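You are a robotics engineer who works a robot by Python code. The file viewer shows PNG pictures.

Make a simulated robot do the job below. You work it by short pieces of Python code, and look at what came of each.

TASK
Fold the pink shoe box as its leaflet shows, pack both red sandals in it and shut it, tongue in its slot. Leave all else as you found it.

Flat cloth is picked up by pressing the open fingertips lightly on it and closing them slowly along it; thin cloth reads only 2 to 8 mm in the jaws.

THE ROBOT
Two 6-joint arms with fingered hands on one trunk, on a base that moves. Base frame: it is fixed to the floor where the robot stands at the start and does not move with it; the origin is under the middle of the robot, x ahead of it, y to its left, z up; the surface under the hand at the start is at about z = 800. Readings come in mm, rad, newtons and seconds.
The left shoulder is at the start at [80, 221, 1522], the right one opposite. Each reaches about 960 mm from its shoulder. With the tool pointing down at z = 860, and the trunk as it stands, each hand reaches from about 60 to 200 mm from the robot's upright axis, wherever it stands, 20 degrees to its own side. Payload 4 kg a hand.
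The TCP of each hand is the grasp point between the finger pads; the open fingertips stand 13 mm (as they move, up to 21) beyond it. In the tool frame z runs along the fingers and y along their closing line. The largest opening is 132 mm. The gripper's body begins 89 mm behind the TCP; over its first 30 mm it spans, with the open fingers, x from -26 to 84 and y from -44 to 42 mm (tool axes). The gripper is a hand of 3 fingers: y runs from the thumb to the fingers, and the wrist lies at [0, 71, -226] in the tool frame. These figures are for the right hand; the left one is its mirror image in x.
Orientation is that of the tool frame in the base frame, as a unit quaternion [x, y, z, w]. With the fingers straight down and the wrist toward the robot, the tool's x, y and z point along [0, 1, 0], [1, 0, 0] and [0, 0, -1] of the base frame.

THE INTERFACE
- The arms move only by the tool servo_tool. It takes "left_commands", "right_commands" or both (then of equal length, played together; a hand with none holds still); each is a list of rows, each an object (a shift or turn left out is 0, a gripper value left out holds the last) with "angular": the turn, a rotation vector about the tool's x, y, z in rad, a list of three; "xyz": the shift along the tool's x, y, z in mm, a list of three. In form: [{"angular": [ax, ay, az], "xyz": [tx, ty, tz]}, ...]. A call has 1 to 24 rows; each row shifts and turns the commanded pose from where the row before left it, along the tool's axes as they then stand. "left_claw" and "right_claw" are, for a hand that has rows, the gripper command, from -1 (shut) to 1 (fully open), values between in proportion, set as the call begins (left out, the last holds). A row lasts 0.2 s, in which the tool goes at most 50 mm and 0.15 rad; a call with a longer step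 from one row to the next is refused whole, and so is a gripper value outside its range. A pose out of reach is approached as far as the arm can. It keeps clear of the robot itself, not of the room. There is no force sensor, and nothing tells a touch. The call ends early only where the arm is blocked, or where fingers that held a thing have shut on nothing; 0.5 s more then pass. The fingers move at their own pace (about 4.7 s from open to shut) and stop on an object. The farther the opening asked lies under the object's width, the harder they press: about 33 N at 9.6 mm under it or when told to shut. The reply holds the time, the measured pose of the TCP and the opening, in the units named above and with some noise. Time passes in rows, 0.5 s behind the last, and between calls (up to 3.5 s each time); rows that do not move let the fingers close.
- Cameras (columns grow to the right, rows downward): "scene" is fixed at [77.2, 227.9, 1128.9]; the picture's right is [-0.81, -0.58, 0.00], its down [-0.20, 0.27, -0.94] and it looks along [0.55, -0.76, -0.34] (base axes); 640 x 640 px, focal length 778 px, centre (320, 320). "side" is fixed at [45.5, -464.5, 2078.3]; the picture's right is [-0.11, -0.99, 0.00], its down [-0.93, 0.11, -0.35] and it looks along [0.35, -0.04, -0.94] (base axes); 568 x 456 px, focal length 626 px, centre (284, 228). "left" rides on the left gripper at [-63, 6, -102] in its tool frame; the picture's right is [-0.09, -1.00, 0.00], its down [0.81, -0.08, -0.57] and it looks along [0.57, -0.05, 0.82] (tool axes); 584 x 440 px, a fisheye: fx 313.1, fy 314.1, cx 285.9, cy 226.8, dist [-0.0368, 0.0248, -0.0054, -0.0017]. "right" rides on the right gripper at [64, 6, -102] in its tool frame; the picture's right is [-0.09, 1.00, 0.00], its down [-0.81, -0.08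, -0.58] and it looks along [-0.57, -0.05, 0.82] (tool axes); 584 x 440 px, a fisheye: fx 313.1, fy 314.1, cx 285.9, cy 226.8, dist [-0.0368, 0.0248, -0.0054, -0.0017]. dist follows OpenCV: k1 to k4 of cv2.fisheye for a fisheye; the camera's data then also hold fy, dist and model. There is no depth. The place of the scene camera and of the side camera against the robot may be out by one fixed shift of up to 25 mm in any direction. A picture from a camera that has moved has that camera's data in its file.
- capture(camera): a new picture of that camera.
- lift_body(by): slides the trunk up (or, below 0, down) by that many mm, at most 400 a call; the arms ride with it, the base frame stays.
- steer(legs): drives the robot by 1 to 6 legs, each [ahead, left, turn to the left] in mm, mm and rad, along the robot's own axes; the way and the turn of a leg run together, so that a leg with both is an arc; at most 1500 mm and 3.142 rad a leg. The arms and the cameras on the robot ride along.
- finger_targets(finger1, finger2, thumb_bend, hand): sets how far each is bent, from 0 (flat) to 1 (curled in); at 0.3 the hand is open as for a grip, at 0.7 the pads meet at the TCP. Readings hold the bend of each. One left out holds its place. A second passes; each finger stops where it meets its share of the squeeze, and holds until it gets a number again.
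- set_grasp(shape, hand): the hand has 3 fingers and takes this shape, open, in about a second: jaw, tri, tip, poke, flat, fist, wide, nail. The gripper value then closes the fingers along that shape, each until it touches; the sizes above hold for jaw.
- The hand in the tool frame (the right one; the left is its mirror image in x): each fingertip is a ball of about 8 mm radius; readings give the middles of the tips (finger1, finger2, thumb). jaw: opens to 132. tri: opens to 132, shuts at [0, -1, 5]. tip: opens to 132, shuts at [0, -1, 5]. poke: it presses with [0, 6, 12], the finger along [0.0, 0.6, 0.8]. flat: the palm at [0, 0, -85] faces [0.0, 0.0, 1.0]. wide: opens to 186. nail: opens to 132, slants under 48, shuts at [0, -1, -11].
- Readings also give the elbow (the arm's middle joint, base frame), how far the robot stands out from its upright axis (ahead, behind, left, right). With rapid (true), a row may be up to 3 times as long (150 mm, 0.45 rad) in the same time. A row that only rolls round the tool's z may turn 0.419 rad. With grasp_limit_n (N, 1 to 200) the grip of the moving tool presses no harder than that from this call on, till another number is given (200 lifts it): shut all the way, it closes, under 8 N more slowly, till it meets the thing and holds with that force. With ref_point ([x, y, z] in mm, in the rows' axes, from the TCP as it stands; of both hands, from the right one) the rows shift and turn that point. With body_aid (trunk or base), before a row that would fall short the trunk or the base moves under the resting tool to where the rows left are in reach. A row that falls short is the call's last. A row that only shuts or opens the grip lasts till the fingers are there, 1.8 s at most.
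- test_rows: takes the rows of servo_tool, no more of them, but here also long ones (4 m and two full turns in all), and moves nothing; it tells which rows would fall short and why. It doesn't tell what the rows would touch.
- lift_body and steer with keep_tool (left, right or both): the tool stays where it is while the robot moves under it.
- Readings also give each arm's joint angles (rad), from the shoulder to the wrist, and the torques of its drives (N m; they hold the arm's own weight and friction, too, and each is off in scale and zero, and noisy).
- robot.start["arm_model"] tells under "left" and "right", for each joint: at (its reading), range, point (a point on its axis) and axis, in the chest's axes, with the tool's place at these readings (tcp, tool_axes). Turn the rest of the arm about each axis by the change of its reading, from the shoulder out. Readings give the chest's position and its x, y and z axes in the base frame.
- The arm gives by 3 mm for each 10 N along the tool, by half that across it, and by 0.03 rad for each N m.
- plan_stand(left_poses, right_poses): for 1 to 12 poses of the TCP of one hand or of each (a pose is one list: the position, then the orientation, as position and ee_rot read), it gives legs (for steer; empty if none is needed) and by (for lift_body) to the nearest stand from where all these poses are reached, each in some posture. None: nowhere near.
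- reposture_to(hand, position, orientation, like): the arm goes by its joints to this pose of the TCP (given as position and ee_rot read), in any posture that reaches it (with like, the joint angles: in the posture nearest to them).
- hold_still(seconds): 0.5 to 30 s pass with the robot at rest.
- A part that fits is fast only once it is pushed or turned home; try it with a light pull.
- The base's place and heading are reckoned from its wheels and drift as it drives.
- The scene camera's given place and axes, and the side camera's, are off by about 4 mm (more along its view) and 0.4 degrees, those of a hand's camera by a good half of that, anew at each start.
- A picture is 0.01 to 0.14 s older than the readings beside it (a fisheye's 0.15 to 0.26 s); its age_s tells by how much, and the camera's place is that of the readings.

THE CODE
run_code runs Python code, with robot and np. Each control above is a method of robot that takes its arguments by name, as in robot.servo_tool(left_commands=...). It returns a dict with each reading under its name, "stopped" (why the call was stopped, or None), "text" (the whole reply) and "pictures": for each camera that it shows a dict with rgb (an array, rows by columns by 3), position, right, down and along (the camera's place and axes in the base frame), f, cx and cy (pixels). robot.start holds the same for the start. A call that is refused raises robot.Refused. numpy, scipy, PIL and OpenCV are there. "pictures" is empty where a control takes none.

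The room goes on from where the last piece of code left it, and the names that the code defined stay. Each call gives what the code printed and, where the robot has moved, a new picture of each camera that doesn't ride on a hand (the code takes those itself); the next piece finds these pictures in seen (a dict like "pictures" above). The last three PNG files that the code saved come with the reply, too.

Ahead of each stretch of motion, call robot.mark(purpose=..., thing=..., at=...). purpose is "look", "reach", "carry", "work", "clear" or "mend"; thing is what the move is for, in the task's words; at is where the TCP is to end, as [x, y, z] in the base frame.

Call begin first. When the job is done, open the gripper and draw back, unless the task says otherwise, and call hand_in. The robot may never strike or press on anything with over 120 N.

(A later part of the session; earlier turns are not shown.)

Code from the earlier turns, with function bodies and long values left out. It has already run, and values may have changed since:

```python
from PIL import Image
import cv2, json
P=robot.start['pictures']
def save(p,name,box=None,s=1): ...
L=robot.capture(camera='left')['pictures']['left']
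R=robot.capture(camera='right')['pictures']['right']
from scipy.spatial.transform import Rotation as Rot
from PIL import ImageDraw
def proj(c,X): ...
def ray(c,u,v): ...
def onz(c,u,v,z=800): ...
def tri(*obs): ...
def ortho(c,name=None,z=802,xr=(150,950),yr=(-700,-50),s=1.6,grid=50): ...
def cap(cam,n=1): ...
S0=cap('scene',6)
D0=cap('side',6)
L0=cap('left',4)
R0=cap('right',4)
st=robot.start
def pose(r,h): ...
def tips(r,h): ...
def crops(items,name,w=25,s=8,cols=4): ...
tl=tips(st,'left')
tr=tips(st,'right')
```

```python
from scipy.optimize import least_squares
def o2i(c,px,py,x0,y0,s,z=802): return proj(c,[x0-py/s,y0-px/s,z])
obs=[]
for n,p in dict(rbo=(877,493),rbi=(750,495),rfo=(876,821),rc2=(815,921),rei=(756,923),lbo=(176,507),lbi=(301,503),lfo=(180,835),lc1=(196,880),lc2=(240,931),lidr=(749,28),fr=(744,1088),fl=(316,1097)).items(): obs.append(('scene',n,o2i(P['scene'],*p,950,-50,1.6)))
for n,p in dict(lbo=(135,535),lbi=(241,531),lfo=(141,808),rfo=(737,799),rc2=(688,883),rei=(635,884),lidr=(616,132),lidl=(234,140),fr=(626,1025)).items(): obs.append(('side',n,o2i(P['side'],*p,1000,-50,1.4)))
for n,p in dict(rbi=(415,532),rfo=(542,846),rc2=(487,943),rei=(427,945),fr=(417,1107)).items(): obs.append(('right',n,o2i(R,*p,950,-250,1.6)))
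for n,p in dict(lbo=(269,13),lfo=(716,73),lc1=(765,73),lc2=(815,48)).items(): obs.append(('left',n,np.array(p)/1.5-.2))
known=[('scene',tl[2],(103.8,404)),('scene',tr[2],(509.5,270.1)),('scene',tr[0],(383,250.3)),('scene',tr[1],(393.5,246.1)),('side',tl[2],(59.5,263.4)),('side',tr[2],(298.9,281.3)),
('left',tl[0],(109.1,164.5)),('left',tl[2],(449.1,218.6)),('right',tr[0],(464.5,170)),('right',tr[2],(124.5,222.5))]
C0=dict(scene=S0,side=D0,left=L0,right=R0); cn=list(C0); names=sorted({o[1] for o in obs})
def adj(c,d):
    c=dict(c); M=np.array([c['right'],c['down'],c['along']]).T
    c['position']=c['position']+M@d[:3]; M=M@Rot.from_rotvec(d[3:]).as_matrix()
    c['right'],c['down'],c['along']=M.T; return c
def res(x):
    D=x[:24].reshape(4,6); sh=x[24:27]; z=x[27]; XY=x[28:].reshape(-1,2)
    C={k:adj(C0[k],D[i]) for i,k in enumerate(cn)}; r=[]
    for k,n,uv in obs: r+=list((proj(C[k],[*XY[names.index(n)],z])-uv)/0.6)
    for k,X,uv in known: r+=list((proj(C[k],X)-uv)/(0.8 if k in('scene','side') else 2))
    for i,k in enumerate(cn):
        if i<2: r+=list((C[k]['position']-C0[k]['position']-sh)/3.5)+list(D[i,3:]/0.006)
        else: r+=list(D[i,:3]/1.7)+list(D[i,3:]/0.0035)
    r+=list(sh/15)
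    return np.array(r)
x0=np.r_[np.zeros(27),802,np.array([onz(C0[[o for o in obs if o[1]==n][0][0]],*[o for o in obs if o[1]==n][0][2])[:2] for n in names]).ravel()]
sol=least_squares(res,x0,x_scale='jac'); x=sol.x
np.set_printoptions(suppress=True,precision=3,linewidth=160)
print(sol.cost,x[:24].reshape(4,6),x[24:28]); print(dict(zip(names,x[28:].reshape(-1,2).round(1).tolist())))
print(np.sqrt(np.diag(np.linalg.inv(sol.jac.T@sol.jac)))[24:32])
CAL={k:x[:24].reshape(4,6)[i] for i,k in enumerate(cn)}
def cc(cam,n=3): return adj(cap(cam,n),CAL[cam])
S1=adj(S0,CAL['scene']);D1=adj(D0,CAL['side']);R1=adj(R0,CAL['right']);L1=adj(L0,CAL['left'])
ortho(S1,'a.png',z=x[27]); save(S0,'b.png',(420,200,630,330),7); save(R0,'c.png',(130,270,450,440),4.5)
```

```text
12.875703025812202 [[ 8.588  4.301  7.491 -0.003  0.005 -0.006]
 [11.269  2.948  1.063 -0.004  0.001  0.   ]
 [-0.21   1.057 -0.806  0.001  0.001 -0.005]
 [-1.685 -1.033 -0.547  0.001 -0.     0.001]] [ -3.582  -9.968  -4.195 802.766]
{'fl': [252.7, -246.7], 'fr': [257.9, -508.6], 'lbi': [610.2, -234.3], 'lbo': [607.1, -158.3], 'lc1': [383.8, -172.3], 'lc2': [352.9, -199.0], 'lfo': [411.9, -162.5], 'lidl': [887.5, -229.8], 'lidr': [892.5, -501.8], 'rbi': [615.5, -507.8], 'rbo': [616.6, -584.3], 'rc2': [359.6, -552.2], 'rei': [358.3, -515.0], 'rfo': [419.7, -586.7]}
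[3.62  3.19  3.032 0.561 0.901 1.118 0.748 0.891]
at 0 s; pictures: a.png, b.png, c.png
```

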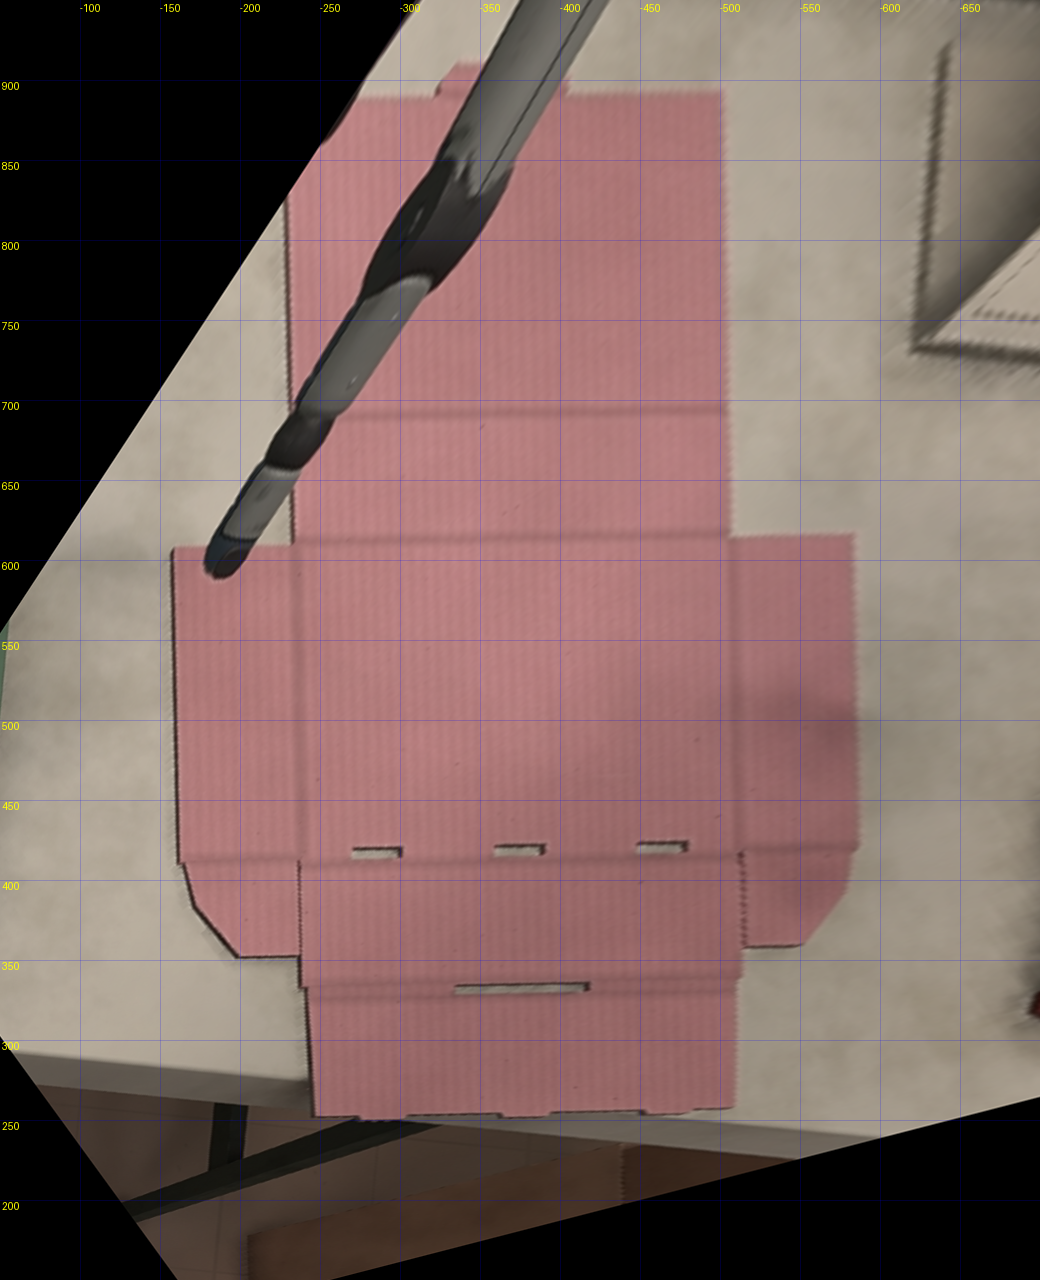

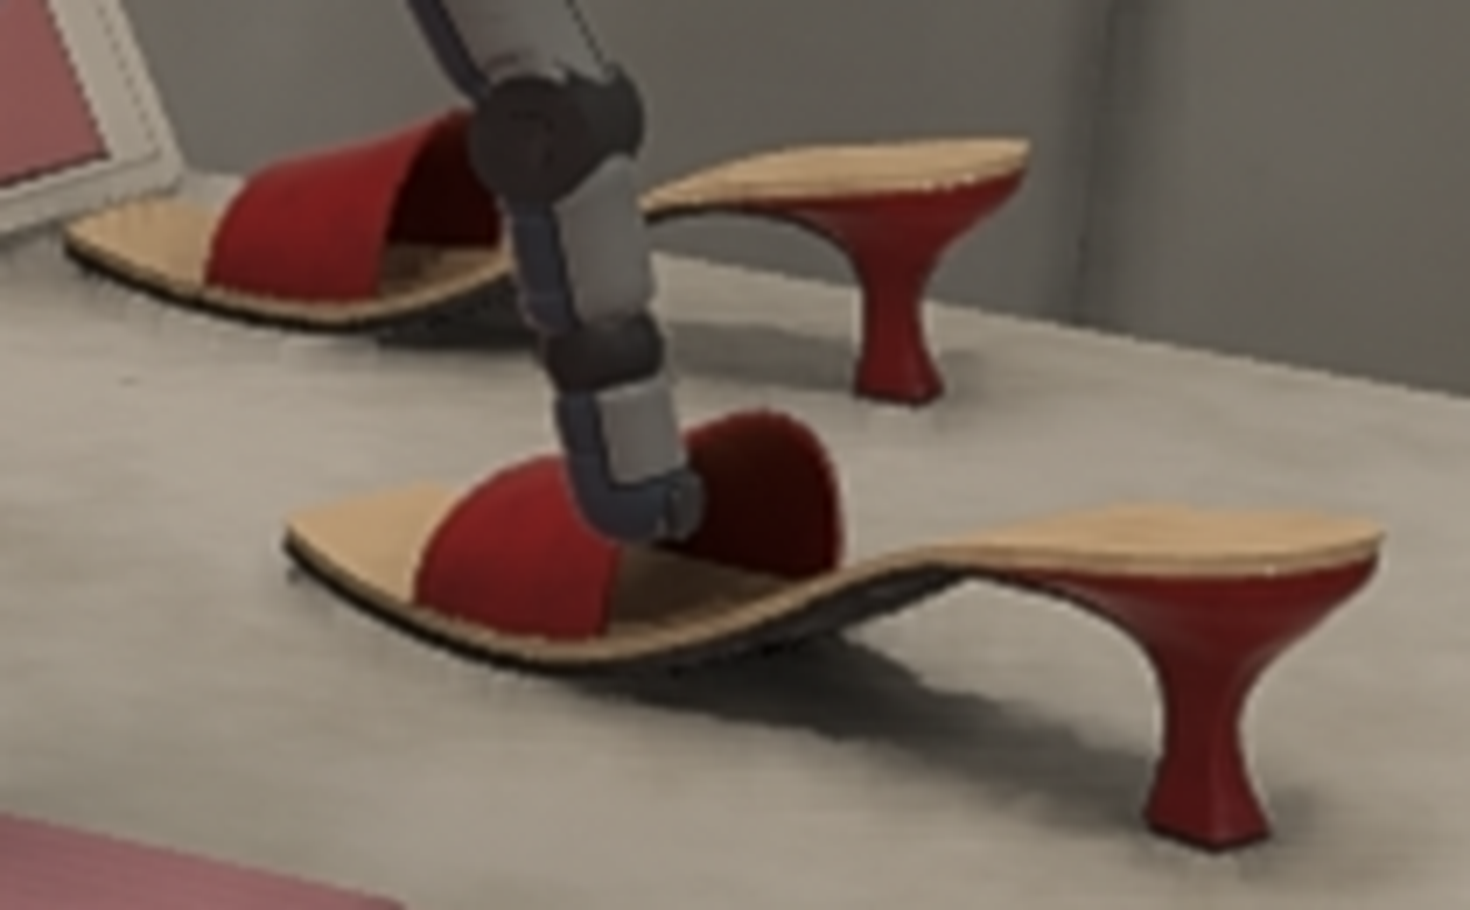

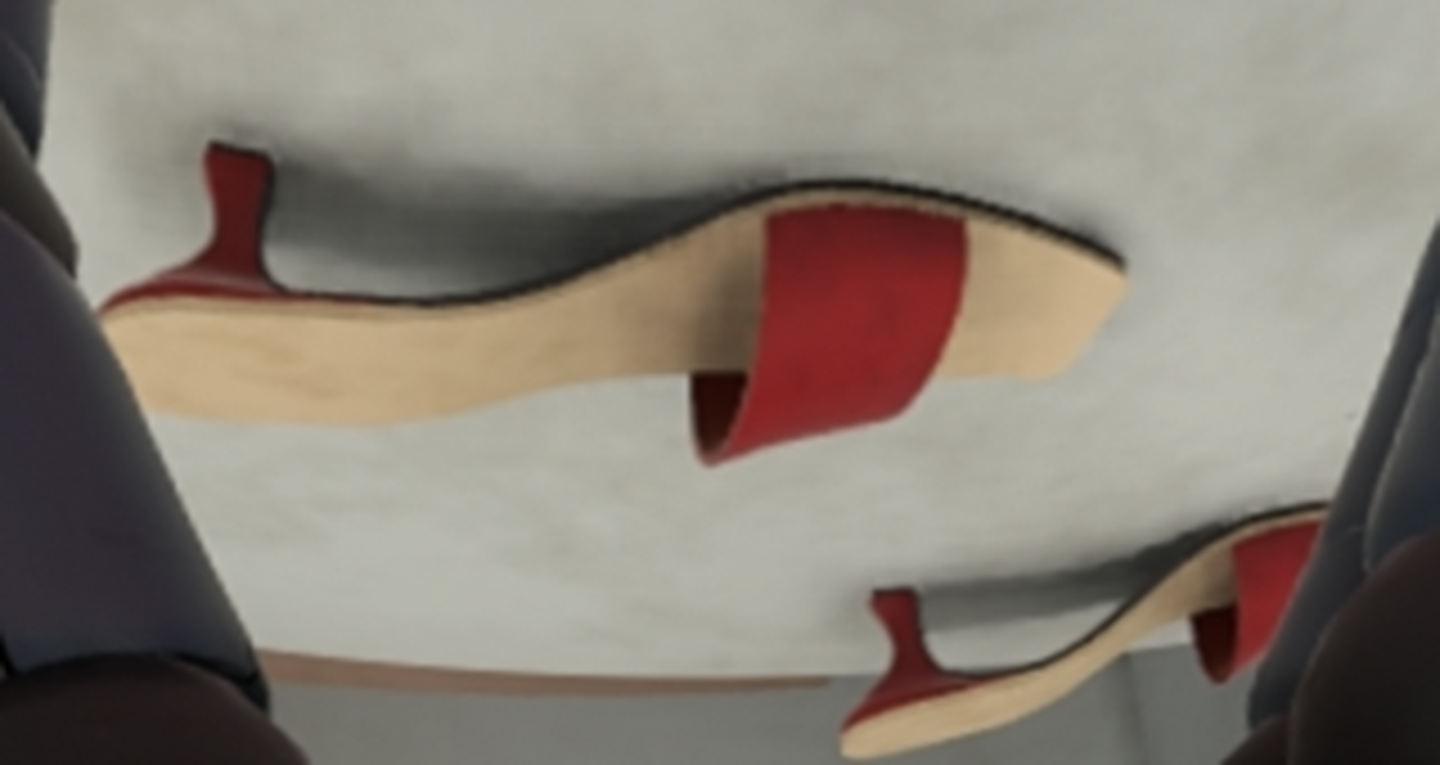

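```python
AM=st['arm_model']; JI=[0,1,3,4,5,6]
def rv(a,t):
    a=np.array(a)/np.linalg.norm(a);K=np.array([[0,-a[2],a[1]],[a[2],0,-a[0]],[-a[1],a[0],0]]);return np.eye(3)+np.sin(t)*K+(1-np.cos(t))*K@K
def fk(h,q,chest):
    m=AM[h];Rm=np.eye(3);t=np.zeros(3);pts=[];axs=[]
    for k,i in enumerate(JI):
        p=np.array(m['point'][i]);pts.append(Rm@p+t);axs.append(Rm@np.array(m['axis'][i]))
        r=rv(m['axis'][i],q[k]-m['at'][i]); t=t+Rm@(p-r@p);Rm=Rm@r
    cp,cR=chest
    return cp+cR@(Rm@np.array(m['tcp'])+t),cR@Rm@np.array(m['tool_axes']).T,cp+np.array(pts)@cR.T,np.array(axs)@cR.T
LIM=np.array(AM['left']['range'])[JI]
def ik(h,p,Rm,q0,chest,it=60):
    q=np.array(q0,float)
    if isinstance(Rm,Rot): Rm=Rm.as_matrix()
    for i in range(it):
        P_,R_,pts,axs=fk(h,q,chest)
        e=np.r_[(p-P_)/300,Rot.from_matrix(Rm@R_.T).as_rotvec()]
        if np.linalg.norm(e)<3e-4: break
        J=np.vstack([np.cross(axs,P_-pts).T/300,axs.T])
        dq=J.T@np.linalg.solve(J@J.T+1e-4*np.eye(6),e); dq*=min(1,0.4/np.abs(dq).max())
        q=np.clip(q+dq,LIM[:,0],LIM[:,1])
    return q,np.linalg.norm(e)
def allik(h,p,Rm,chest,n=12):
    out=[];rng=np.random.default_rng(0)
    for i in range(n):
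        q,e=ik(h,np.array(p,float),Rm,np.r_[0,.4,1.,rng.uniform(-2.5,2.5),rng.uniform(-1.8,1.8),rng.uniform(-2.6,2.6)],chest,40)
        if e<1e-3 and not any(np.abs(q-o).max()<.05 for o in out): out.append(q)
    return [o.round(2) for o in out]
def chest_of(r): return np.array(r['chest position']),np.array(r['chest axes']).T
def q_of(r,h): return np.array(r[h+'_joint angles'])[JI]
RD=Rot.from_matrix(np.array([[0,1,0],[1,0,0],[0,0,-1]]).T)
def ori(yaw=0,pitch=0,roll=0):
    # yaw about base z (0: fingers side ahead); pitch>0 lowers the fingers side / leans the body to the fingers side; roll about tool y
    return Rot.from_euler('z',yaw,degrees=True)*RD*Rot.from_euler('x',pitch,degrees=True)*Rot.from_euler('y',roll,degrees=True)
print(ori(0,20).as_matrix().T)
for by in (0,-200,-373):
  for cz in (1521,1400):
    ch=(np.array([3,by,cz]),np.eye(3)); print('stand',by,cz)
    for h,p,o in [('left',(510,-165,800),(90,10)),('left',(510,-165,800),(-90,-10)),('right',(510,-580,800),(-90,10)),('right',(510,-580,800),(90,-10)),('right',(510,-440,810),(-90,10)),('right',(300,-373,810),(0,0)),('right',(420,-373,900),(0,0))]:
        print('  ',h,p,o,allik(h,p,ori(*o),ch,8))
# sandals
sc=lambda u,v:(S1,420+u/7-.5,200+v/7-.5); rc=lambda u,v:(R1,130+u/4.5-.5,270+v/4.5-.5); dc=lambda u,v:(D1,*o2i(P['side'],u,v,1000,-50,1.4))
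print('toe',tri(sc(287,528),rc(1127,280),dc(982,648)))
print('heel top',tri(sc(1380,530),dc(912,948)))
print('strap top',tri(sc(760,410),rc(715,462),dc(968,760)))
print('toe2',tri(sc(68,228),dc(1252,428)));print('heel top2',tri(sc(1028,145),dc(1292,731)))
print('base front',onz(D1,150,405,250),onz(D1,203,450,250),'cardboard box',onz(D1,520,350,0),onz(D1,545,450,0))
```

```text
[[ 0.     1.     0.   ]
 [ 0.94   0.    -0.342]
 [-0.342  0.    -0.94 ]]
stand 0 1521
   left (510, -165, 800) (90, 10) []
   left (510, -165, 800) (-90, -10) []
   right (510, -580, 800) (-90, 10) []
   right (510, -580, 800) (90, -10) []
   right (510, -440, 810) (-90, 10) []
   right (300, -373, 810) (0, 0) [array([ 0.49, -0.09,  1.45, -0.33, -1.98, -0.52])]
   right (420, -373, 900) (0, 0) []
stand 0 1400
   left (510, -165, 800) (90, 10) [array([-0.58,  0.38,  1.14,  0.8 , -1.1 ,  1.92]), array([-0.58,  0.38,  1.14, -2.34,  1.1 , -1.22])]
   left (510, -165, 800) (-90, -10) [array([-0.77,  0.71,  0.65, -0.37, -1.74, -0.79]), array([-0.77,  0.71,  0.65,  2.77,  1.74,  2.35])]
   right (510, -580, 800) (-90, 10) []
   right (510, -580, 800) (90, -10) [array([ 0.65,  0.47,  1.07, -0.43, -1.23, -2.14])]
   right (510, -440, 810) (-90, 10) [array([ 0.65,  0.47,  1.02,  0.73, -2.  ,  1.05]), array([ 0.65,  0.47,  1.02, -2.41,  2.  , -2.09])]
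   right (300, -373, 810) (0, 0) []
   right (420, -373, 900) (0, 0) []
stand -200 1521
   left (510, -165, 800) (90, 10) [array([-0.18,  0.26,  0.94,  0.94, -1.2 ,  1.39]), array([-0.18,  0.26,  0.94, -2.2 ,  1.2 , -1.75])]
   left (510, -165, 800) (-90, -10) [array([-0.47,  0.38,  0.84, -0.46, -1.49, -1.  ]), array([-0.47,  0.38,  0.84,  2.68,  1.49,  2.14])]
   right (510, -580, 800) (-90, 10) []
   right (510, -580, 800) (90, -10) [array([ 0.29,  0.26,  1.01, -0.55, -1.17, -1.68]), array([0.29, 0.26, 1.01, 2.6 , 1.17, 1.47])]
   right (510, -440, 810) (-90, 10) [array([ 0.29,  0.28,  0.93,  0.82, -1.56,  1.12]), array([ 0.29,  0.28,  0.93, -2.32,  1.56, -2.02])]
   right (300, -373, 810) (0, 0) []
   right (420, -373, 900) (0, 0) []
stand -200 1400
   left (510, -165, 800) (90, 10) [array([-0.18,  0.15,  1.45,  0.86, -1.46,  1.72]), array([-0.18,  0.15,  1.45, -2.28,  1.46, -1.43])]
   left (510, -165, 800) (-90, -10) [array([-0.47,  0.28,  1.36, -0.48, -1.86, -1.19])]
   right (510, -580, 800) (-90, 10) [array([ 0.56,  0.36,  1.16,  0.78, -1.96,  1.15]), array([ 0.56,  0.36,  1.16, -2.37,  1.96, -1.99])]
   right (510, -580, 800) (90, -10) [array([ 0.29,  0.18,  1.48, -0.5 , -1.51, -1.87]), array([0.29, 0.18, 1.48, 2.64, 1.51, 1.27])]
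   right (510, -440, 810) (-90, 10) [array([ 0.29,  0.18,  1.44,  0.86, -1.83,  1.42]), array([ 0.29,  0.18,  1.44, -2.28,  1.83, -1.72])]
   right (300, -373, 810) (0, 0) []
   right (420, -373, 900) (0, 0) []
stand -373 1521
   left (510, -165, 800) (90, 10) [array([ 0.22,  0.27,  0.93,  0.85, -1.49,  1.15]), array([ 0.22,  0.27,  0.93, -2.29,  1.49, -1.99])]
   left (510, -165, 800) (-90, -10) [array([-0.1 ,  0.2 ,  1.09, -0.53, -1.39, -1.35]), array([-0.1 ,  0.2 ,  1.09,  2.61,  1.39,  1.8 ])]
   right (510, -580, 800) (-90, 10) [array([ 0.22,  0.27,  0.92,  0.85, -1.49,  1.14]), array([ 0.22,  0.27,  0.92, -2.29,  1.49, -2.  ])]
   right (510, -580, 800) (90, -10) [array([-0.1 ,  0.2 ,  1.09, -0.53, -1.39, -1.35]), array([-0.1 ,  0.2 ,  1.09,  2.61,  1.38,  1.79])]
   right (510, -440, 810) (-90, 10) [array([-0.1 ,  0.22,  1.02,  0.92, -1.29,  1.38]), array([-0.1 ,  0.22,  1.02, -2.22,  1.29, -1.76])]
   right (300, -373, 810) (0, 0) [array([-0.65,  0.  ,  1.35,  0.43, -1.91,  0.67]), array([-0.65,  0.  ,  1.35, -2.72,  1.91, -2.47])]
   right (420, -373, 900) (0, 0) []
stand -373 1400
   left (510, -165, 800) (90, 10) [array([ 0.22,  0.16,  1.44,  0.86, -1.76,  1.46]), array([ 0.22,  0.16,  1.44, -2.28,  1.76, -1.68])]
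   left (510, -165, 800) (-90, -10) [array([-0.1 ,  0.14,  1.54, -0.53, -1.72, -1.54])]
   right (510, -580, 800) (-90, 10) [array([ 0.22,  0.16,  1.44,  0.87, -1.76,  1.45]), array([ 0.22,  0.16,  1.44, -2.28,  1.76, -1.69])]
   right (510, -580, 800) (90, -10) [array([-0.1 ,  0.14,  1.54, -0.52, -1.72, -1.54])]
   right (510, -440, 810) (-90, 10) [array([-0.1 ,  0.14,  1.5 ,  0.87, -1.54,  1.69]), array([-0.1 ,  0.14,  1.5 , -2.27,  1.54, -1.45])]
   right (300, -373, 810) (0, 0) []
   right (420, -373, 900) (0, 0) []
toe (array([ 525.4, -760.4,  807.6]), [array([0.4, 0.2]), array([-0.1,  0. ]), array([-0.1, -0.2])])
heel top (array([ 300. , -700.9,  862.3]), [array([-0.5, -0.2]), array([0.1, 0.3])])
strap top (array([ 426.8, -741.5,  855.8]), [array([-2.4, -2. ]), array([-0.3, -1.9]), array([0.9, 1.5])])
toe2 (array([ 677.8, -950.4,  811.6]), [array([-0.2, -0.1]), array([0.1, 0.2])])
heel top2 (array([ 448. , -958.7,  861.9]), [array([0.2, 0. ]), array([-0. , -0.1])])
base front [ 234.665 -118.923  250.   ] [  98.322 -258.792  250.   ] cardboard box [  296.649 -1289.658     0.   ] [  -16.532 -1290.862     0.   ]
at 0 s; pictures: none, as the robot has not moved
```

```python
robot.mark(purpose='reach',thing='pink shoe box',at=[534,-455,897])
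r=robot.steer(legs=[[-20,-380,0]])
print(r['text'])
```

```text
time: 2.6
left_position: [514.1, -472.4, 896.7]
left_ee_rot: [0.708, 0.706, 0.001, -0.002]
left_grip_width: 131.7
left_shape: jaw
left_bend: [0.3, 0.3, 0.3]
left_fingertips: [[-12.1, 73.9, 5.1], [12.1, 74.0, 4.6], [-0.4, -74.7, 4.3]]
left_joint angles: [-0.515, 0.834, 0.0, 0.316, 0.328, -1.77, 0.476]
left_joint torques: [1.31, 27.19, -1.15, 6.44, 0.17, -0.24, -0.04]
left_elbow: [322.4, -323.2, 1298.2]
right_position: [423.9, -936.1, 896.4]
right_ee_rot: [0.708, 0.706, 0.001, -0.001]
right_grip_width: 131.8
right_shape: jaw
right_bend: [0.3, 0.3, 0.3]
right_fingertips: [[11.7, 74.5, 4.6], [-12.4, 74.2, 5.5], [-0.2, -75.1, 4.0]]
right_joint angles: [0.635, 0.461, 0.0, 0.997, -0.435, -2.012, -0.709]
right_joint torques: [-0.48, 15.12, -0.08, 5.88, -0.23, -0.2, 0.16]
right_elbow: [220.7, -734.4, 1204.1]
trunk travel left (down, up): [-774.0, 66.0]
robot x, y, heading: [-20.8, -396.8, -0.001]
stands out: [670.0, 290.0, 311.0, 600.0]
chest position: [-16.4, -399.9, 1521.7]
chest axes: [[1.0, -0.0009, -0.0025], [0.0009, 1.0, 0.0047], [0.0025, -0.0047, 1.0]]
at 3 s; pictures: scene, side
```

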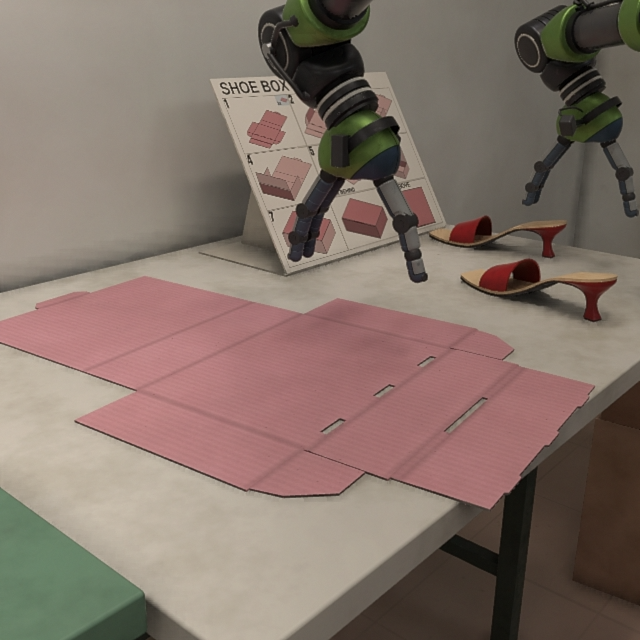

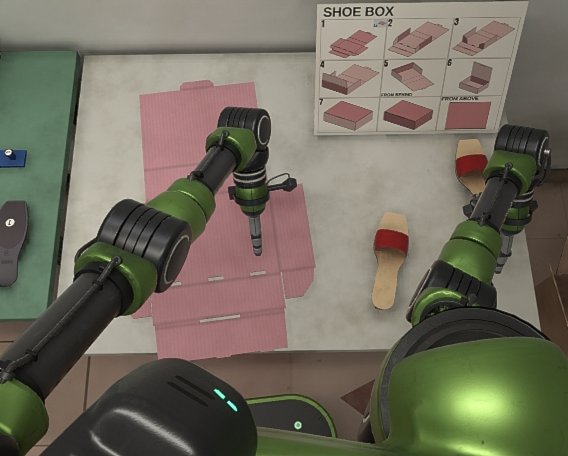

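```python
S2=cc('scene',5);D2=cc('side',5);L2=cc('left',4);R2=cc('right',4);r2=r
tl2=tips(r,'left');tr2=tips(r,'right')
crops([(S2,tl2[2]),(S2,tl2[1]),(S2,tr2[2]),(S2,tr2[0]),(D2,tl2[2]),(D2,tr2[2]),(S2,(60,300)),(D2,(197,85))],'a.png')
save(np.hstack([L2['rgb'],R2['rgb']]),'b.png',None,1.5)
save(np.hstack([ortho(c,z=802.8,xr=(240,760),yr=(-560,-140),s=2) for c in (L2,S2)]),'c.png')
```

```text
at 3 s; pictures: a.png, b.png, c.png
```

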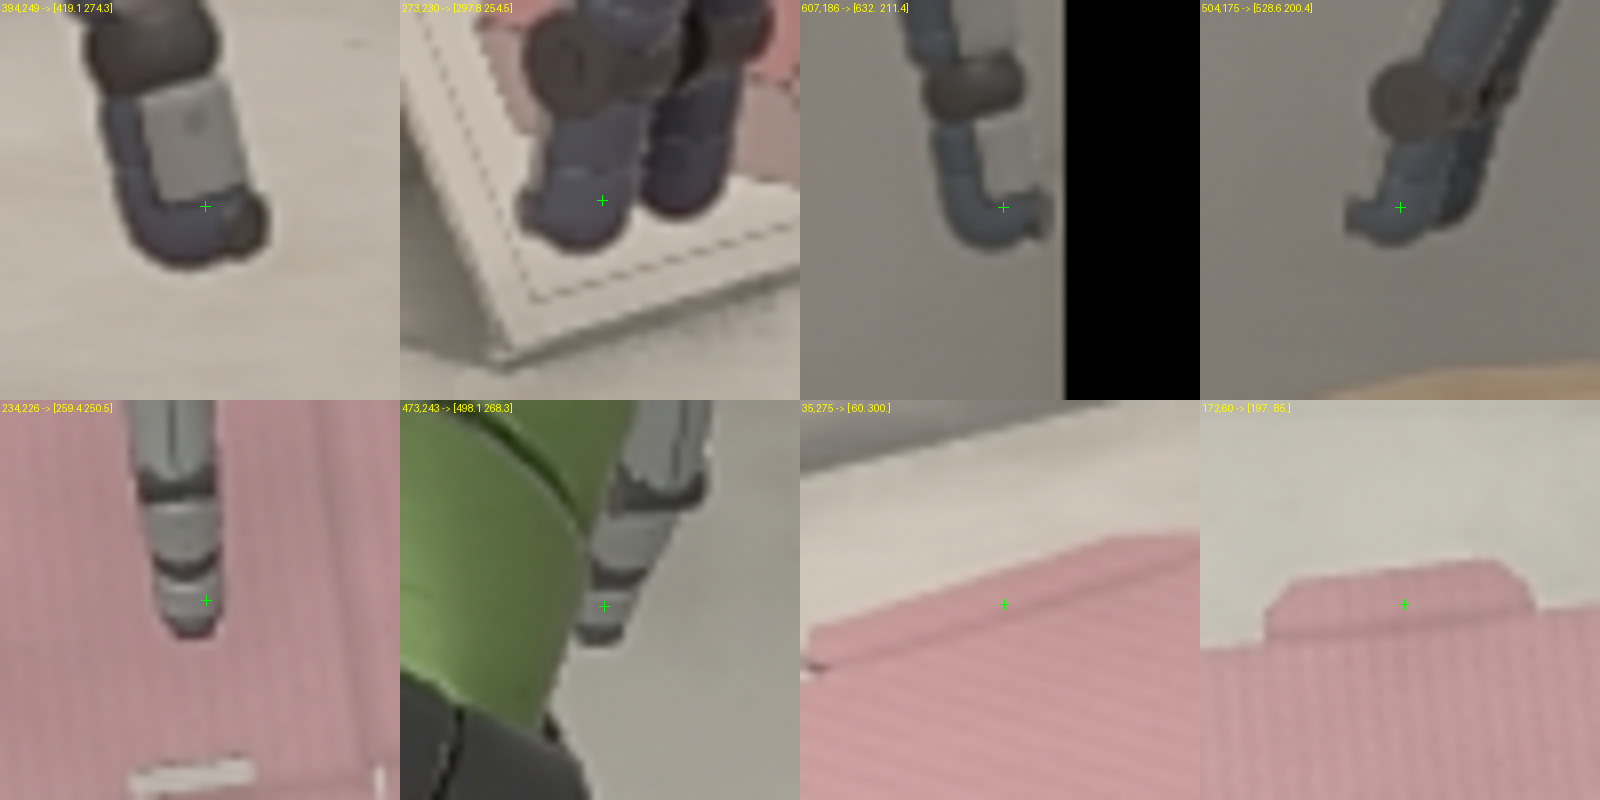

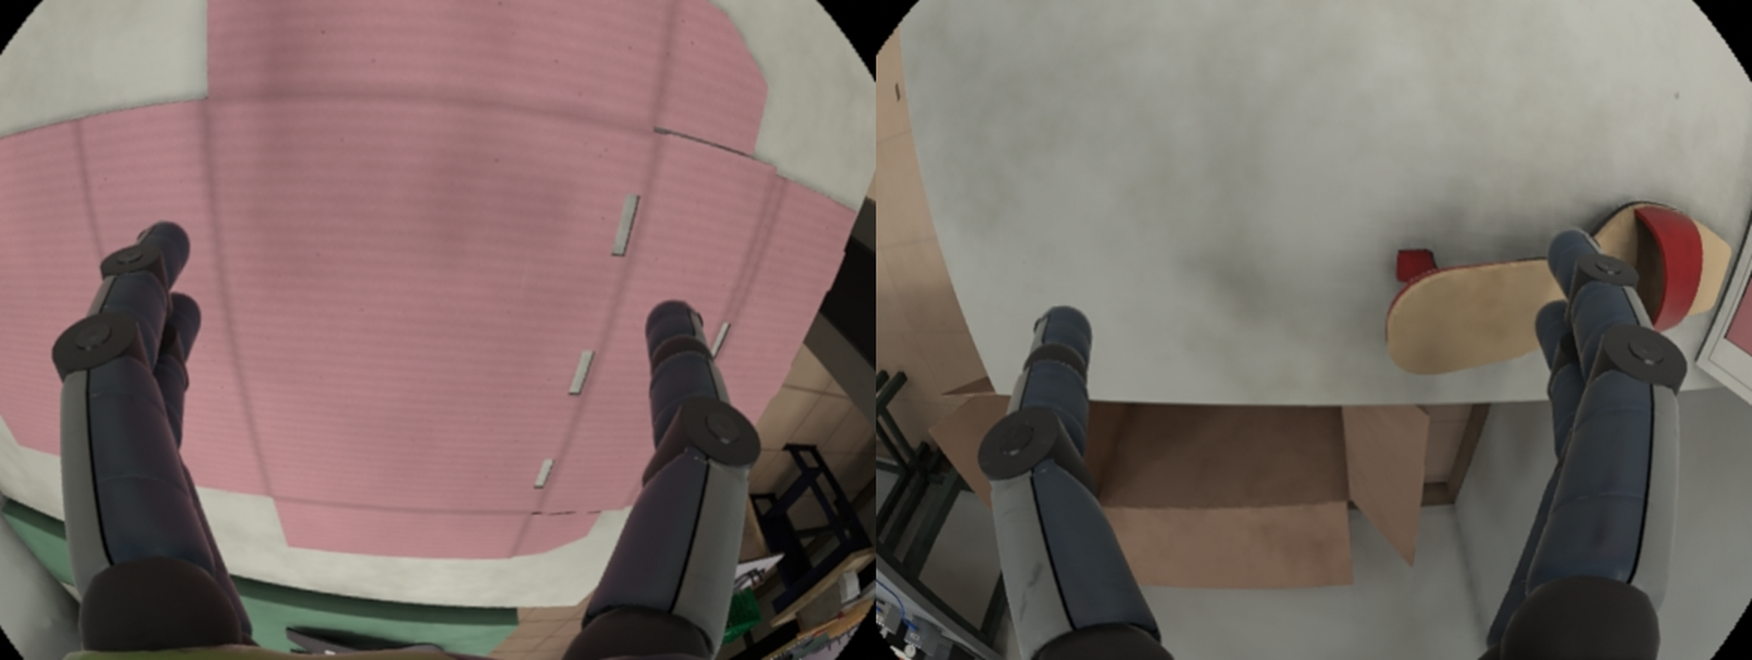

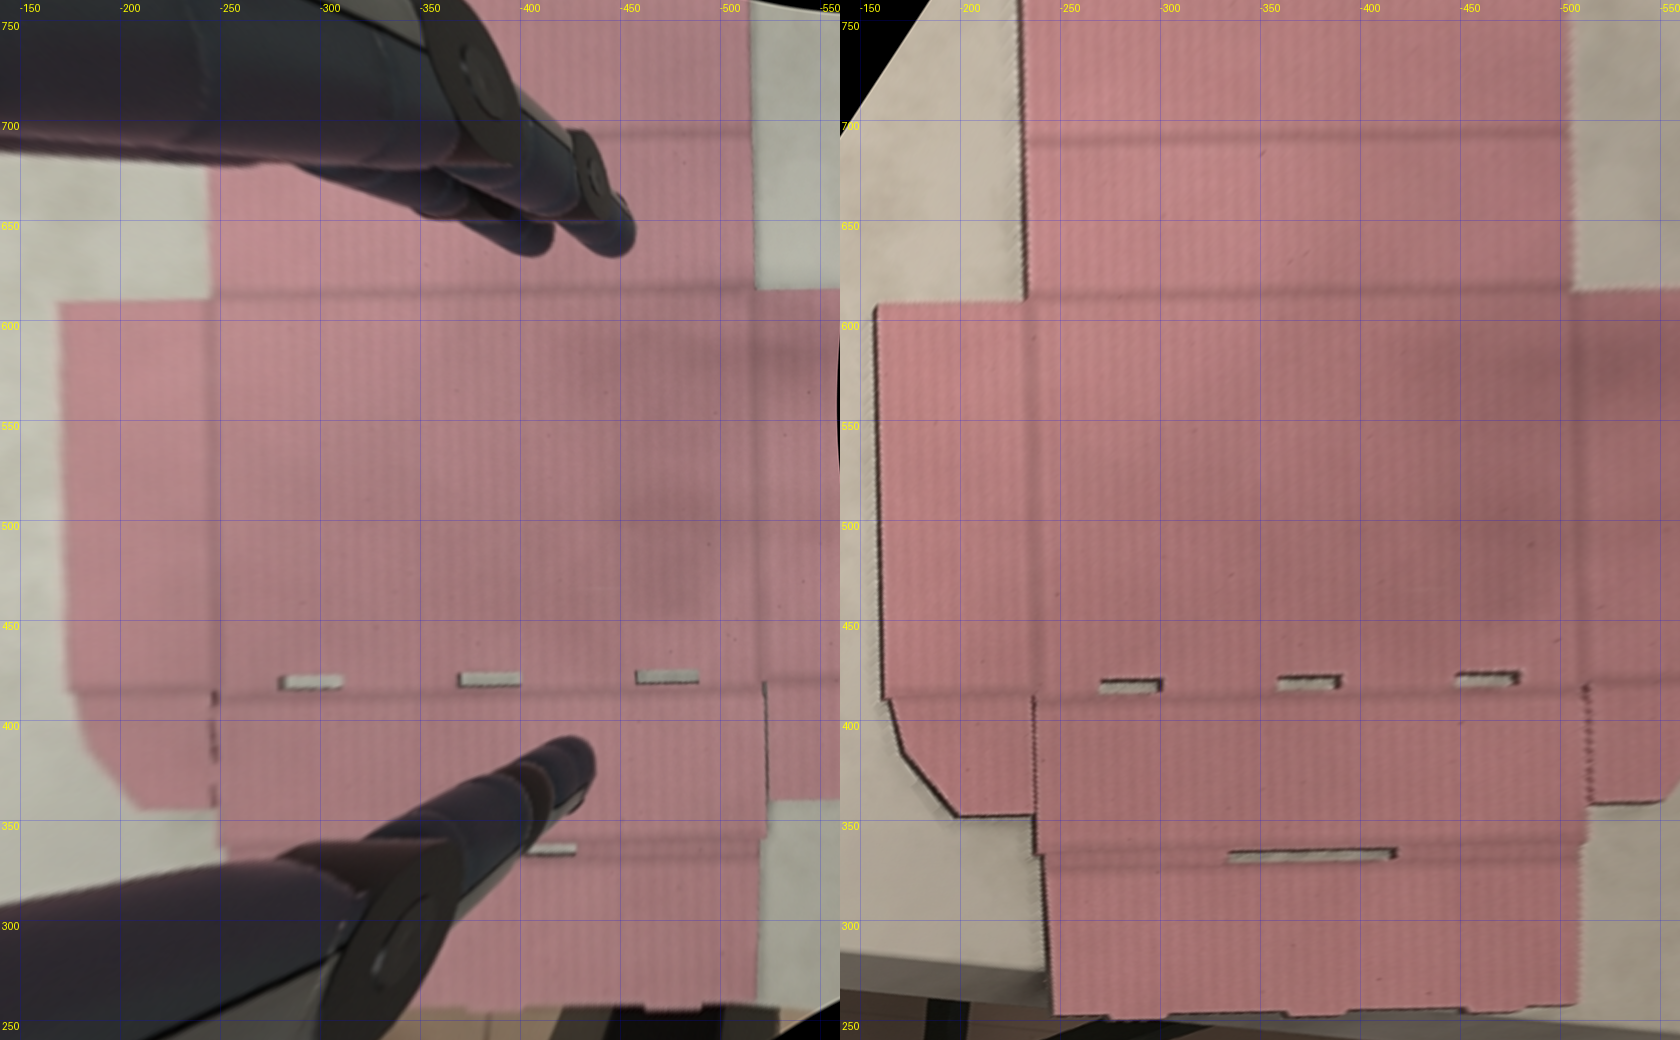

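```python
L2raw=cap('left',4)
obs2=[(n,o2i(L2,*p,760,-140,2,802.8)) for n,p in dict(lbo=(58,302),lbi=(211,299),rbi=(755,290),lfo=(68,692),lc2=(139,808),rei=(768,801),fr=(757,1003)).items()]
known2=[('scene',tl2[2],(417,274.5)),('scene',tl2[1],(295,254.7)),('scene',tr2[2],(630.5,211)),('scene',tr2[0],(527.5,200.4)),('side',tl2[2],(257,251.2)),('side',tr2[2],(497.6,269.5))]
PIV=np.array([500,-373,802.])
def res2(xx):
    x=xx[:-6];t=xx[-6:-3];Q=Rot.from_rotvec(xx[-3:]); r=list(res(x))
    D=x[:24].reshape(4,6); z=x[27]; XY=x[28:].reshape(-1,2)
    c=adj(L2raw,D[2])
    for n,uv in obs2: r+=list((proj(c,Q.apply(np.array([*XY[names.index(n)],z])-PIV)+PIV+t)-uv)/0.6)
    for k,X,uv in known2: r+=list((proj(adj(C0[k],D[cn.index(k)]),Q.inv().apply(X-PIV-t)+PIV)-uv)/0.8)
    r+=[t[2]/0.5,xx[-3]/0.001,xx[-2]/0.001]
    return np.array(r)
sol=least_squares(res2,np.r_[x,np.zeros(6)],x_scale='jac');xx=sol.x;x=xx[:-6]
print(sol.cost,x[:24].reshape(4,6),x[24:28],xx[-6:])
CAL={k:x[:24].reshape(4,6)[i] for i,k in enumerate(cn)};TT=xx[-6:-3];QQ=Rot.from_rotvec(xx[-3:])
def tonew(X): return QQ.apply(np.array(X)-PIV)+PIV+TT
def fix(p,cam):
    c=adj(p,CAL[cam])
    if cam in('scene','side'):
        c['position']=tonew(c['position'])
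        for k in('right','down','along'): c[k]=QQ.apply(c[k])
    return c
def cc(cam,n=3): return fix(cap(cam,n),cam)
F={n:tonew([*x[28:].reshape(-1,2)[i],x[27]]) for i,n in enumerate(names)}
print({k:v.round(1).tolist() for k,v in F.items()})
# box frame: origin = middle of front crease, on the table
BOX=dict(o=np.array([414.,-382.,800.]),a=0.018)
def B(u,v,w): return BOX['o']+Rot.from_euler('z',BOX['a']).apply([u,v,w])
def Bi(X): return Rot.from_euler('z',-BOX['a']).apply(np.array(X)-BOX['o'])
print({k:Bi(v).round(1).tolist() for k,v in F.items()})
def bortho(c,name=None,ur=(-180,520),vr=(-230,230),w=2.8,s=2,grid=20):
    us=np.arange(ur[1],ur[0],-1/s); vs=np.arange(vr[1],vr[0],-1/s);U,V=np.meshgrid(us,vs,indexing='ij')
    X=BOX['o']+np.stack([U,V,np.full_like(U,w)],-1)@Rot.from_euler('z',BOX['a']).as_matrix().T
    uv=proj(c,X).astype(np.float32); im=Image.fromarray(cv2.remap(c['rgb'],uv[...,0],uv[...,1],cv2.INTER_CUBIC)); d=ImageDraw.Draw(im,'RGBA')
    for u in range(int(np.ceil(ur[0]/grid))*grid,ur[1],grid):
        d.line([(0,(ur[1]-u)*s),(im.width,(ur[1]-u)*s)],fill=(0,0,255,40)); d.text((2,(ur[1]-u)*s),str(u),fill=(255,255,0))
    for v in range(int(np.ceil(vr[0]/grid))*grid,vr[1],grid):
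        d.line([((vr[1]-v)*s,0),((vr[1]-v)*s,im.height)],fill=(0,0,255,40)); d.text(((vr[1]-v)*s,2),str(v),fill=(255,255,0))
    if name: im.save(name)
    return np.array(im)
L2=fix(L2raw,'left');S2=cc('scene',6);D2=cc('side',6)
bortho(L2,'a.png',ur=(-170,30),vr=(-220,40),s=6,grid=10);bortho(S2,'b.png');bortho(fix(R0,'right'),'c.png',ur=(-170,30),vr=(-220,40),s=6,grid=10)
```

```text
29.25824576210506 [[ 7.735  4.15   7.183 -0.004  0.005 -0.007]
 [12.366  3.185  5.249 -0.004 -0.001 -0.   ]
 [-0.328  1.325 -0.501 -0.    -0.    -0.006]
 [-1.658 -1.196  0.075  0.002 -0.001  0.001]] [ -2.765 -10.232  -6.022 802.346] [ 1.334 -8.28  -0.644  0.     0.    -0.001]
{'fl': [254.3, -254.5, 801.8], 'fr': [259.1, -517.1, 801.7], 'lbi': [611.6, -242.2, 801.7], 'lbo': [609.2, -166.2, 801.7], 'lc1': [385.6, -180.0, 801.8], 'lc2': [354.7, -206.7, 801.8], 'lfo': [413.7, -170.3, 801.8], 'lidl': [887.9, -237.7, 801.7], 'lidr': [892.6, -509.2, 801.6], 'rbi': [616.2, -516.4, 801.6], 'rbo': [617.4, -592.0, 801.6], 'rc2': [360.8, -560.3, 801.7], 'rei': [359.5, -523.2, 801.7], 'rfo': [420.8, -594.8, 801.7]}
{'fl': [-157.4, 130.3, 1.8], 'fr': [-157.4, -132.3, 1.7], 'lbi': [200.1, 136.2, 1.7], 'lbo': [199.0, 212.3, 1.7], 'lc1': [-24.7, 202.5, 1.8], 'lc2': [-56.1, 176.4, 1.8], 'lfo': [3.5, 211.7, 1.8], 'lidl': [476.4, 135.8, 1.7], 'lidr': [476.2, -135.8, 1.6], 'rbi': [199.8, -138.0, 1.6], 'rbo': [199.6, -213.6, 1.6], 'rc2': [-56.4, -177.3, 1.7], 'rei': [-57.1, -140.2, 1.7], 'rfo': [3.0, -212.9, 1.7]}
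at 3 s; pictures: a.png, b.png, c.png
```

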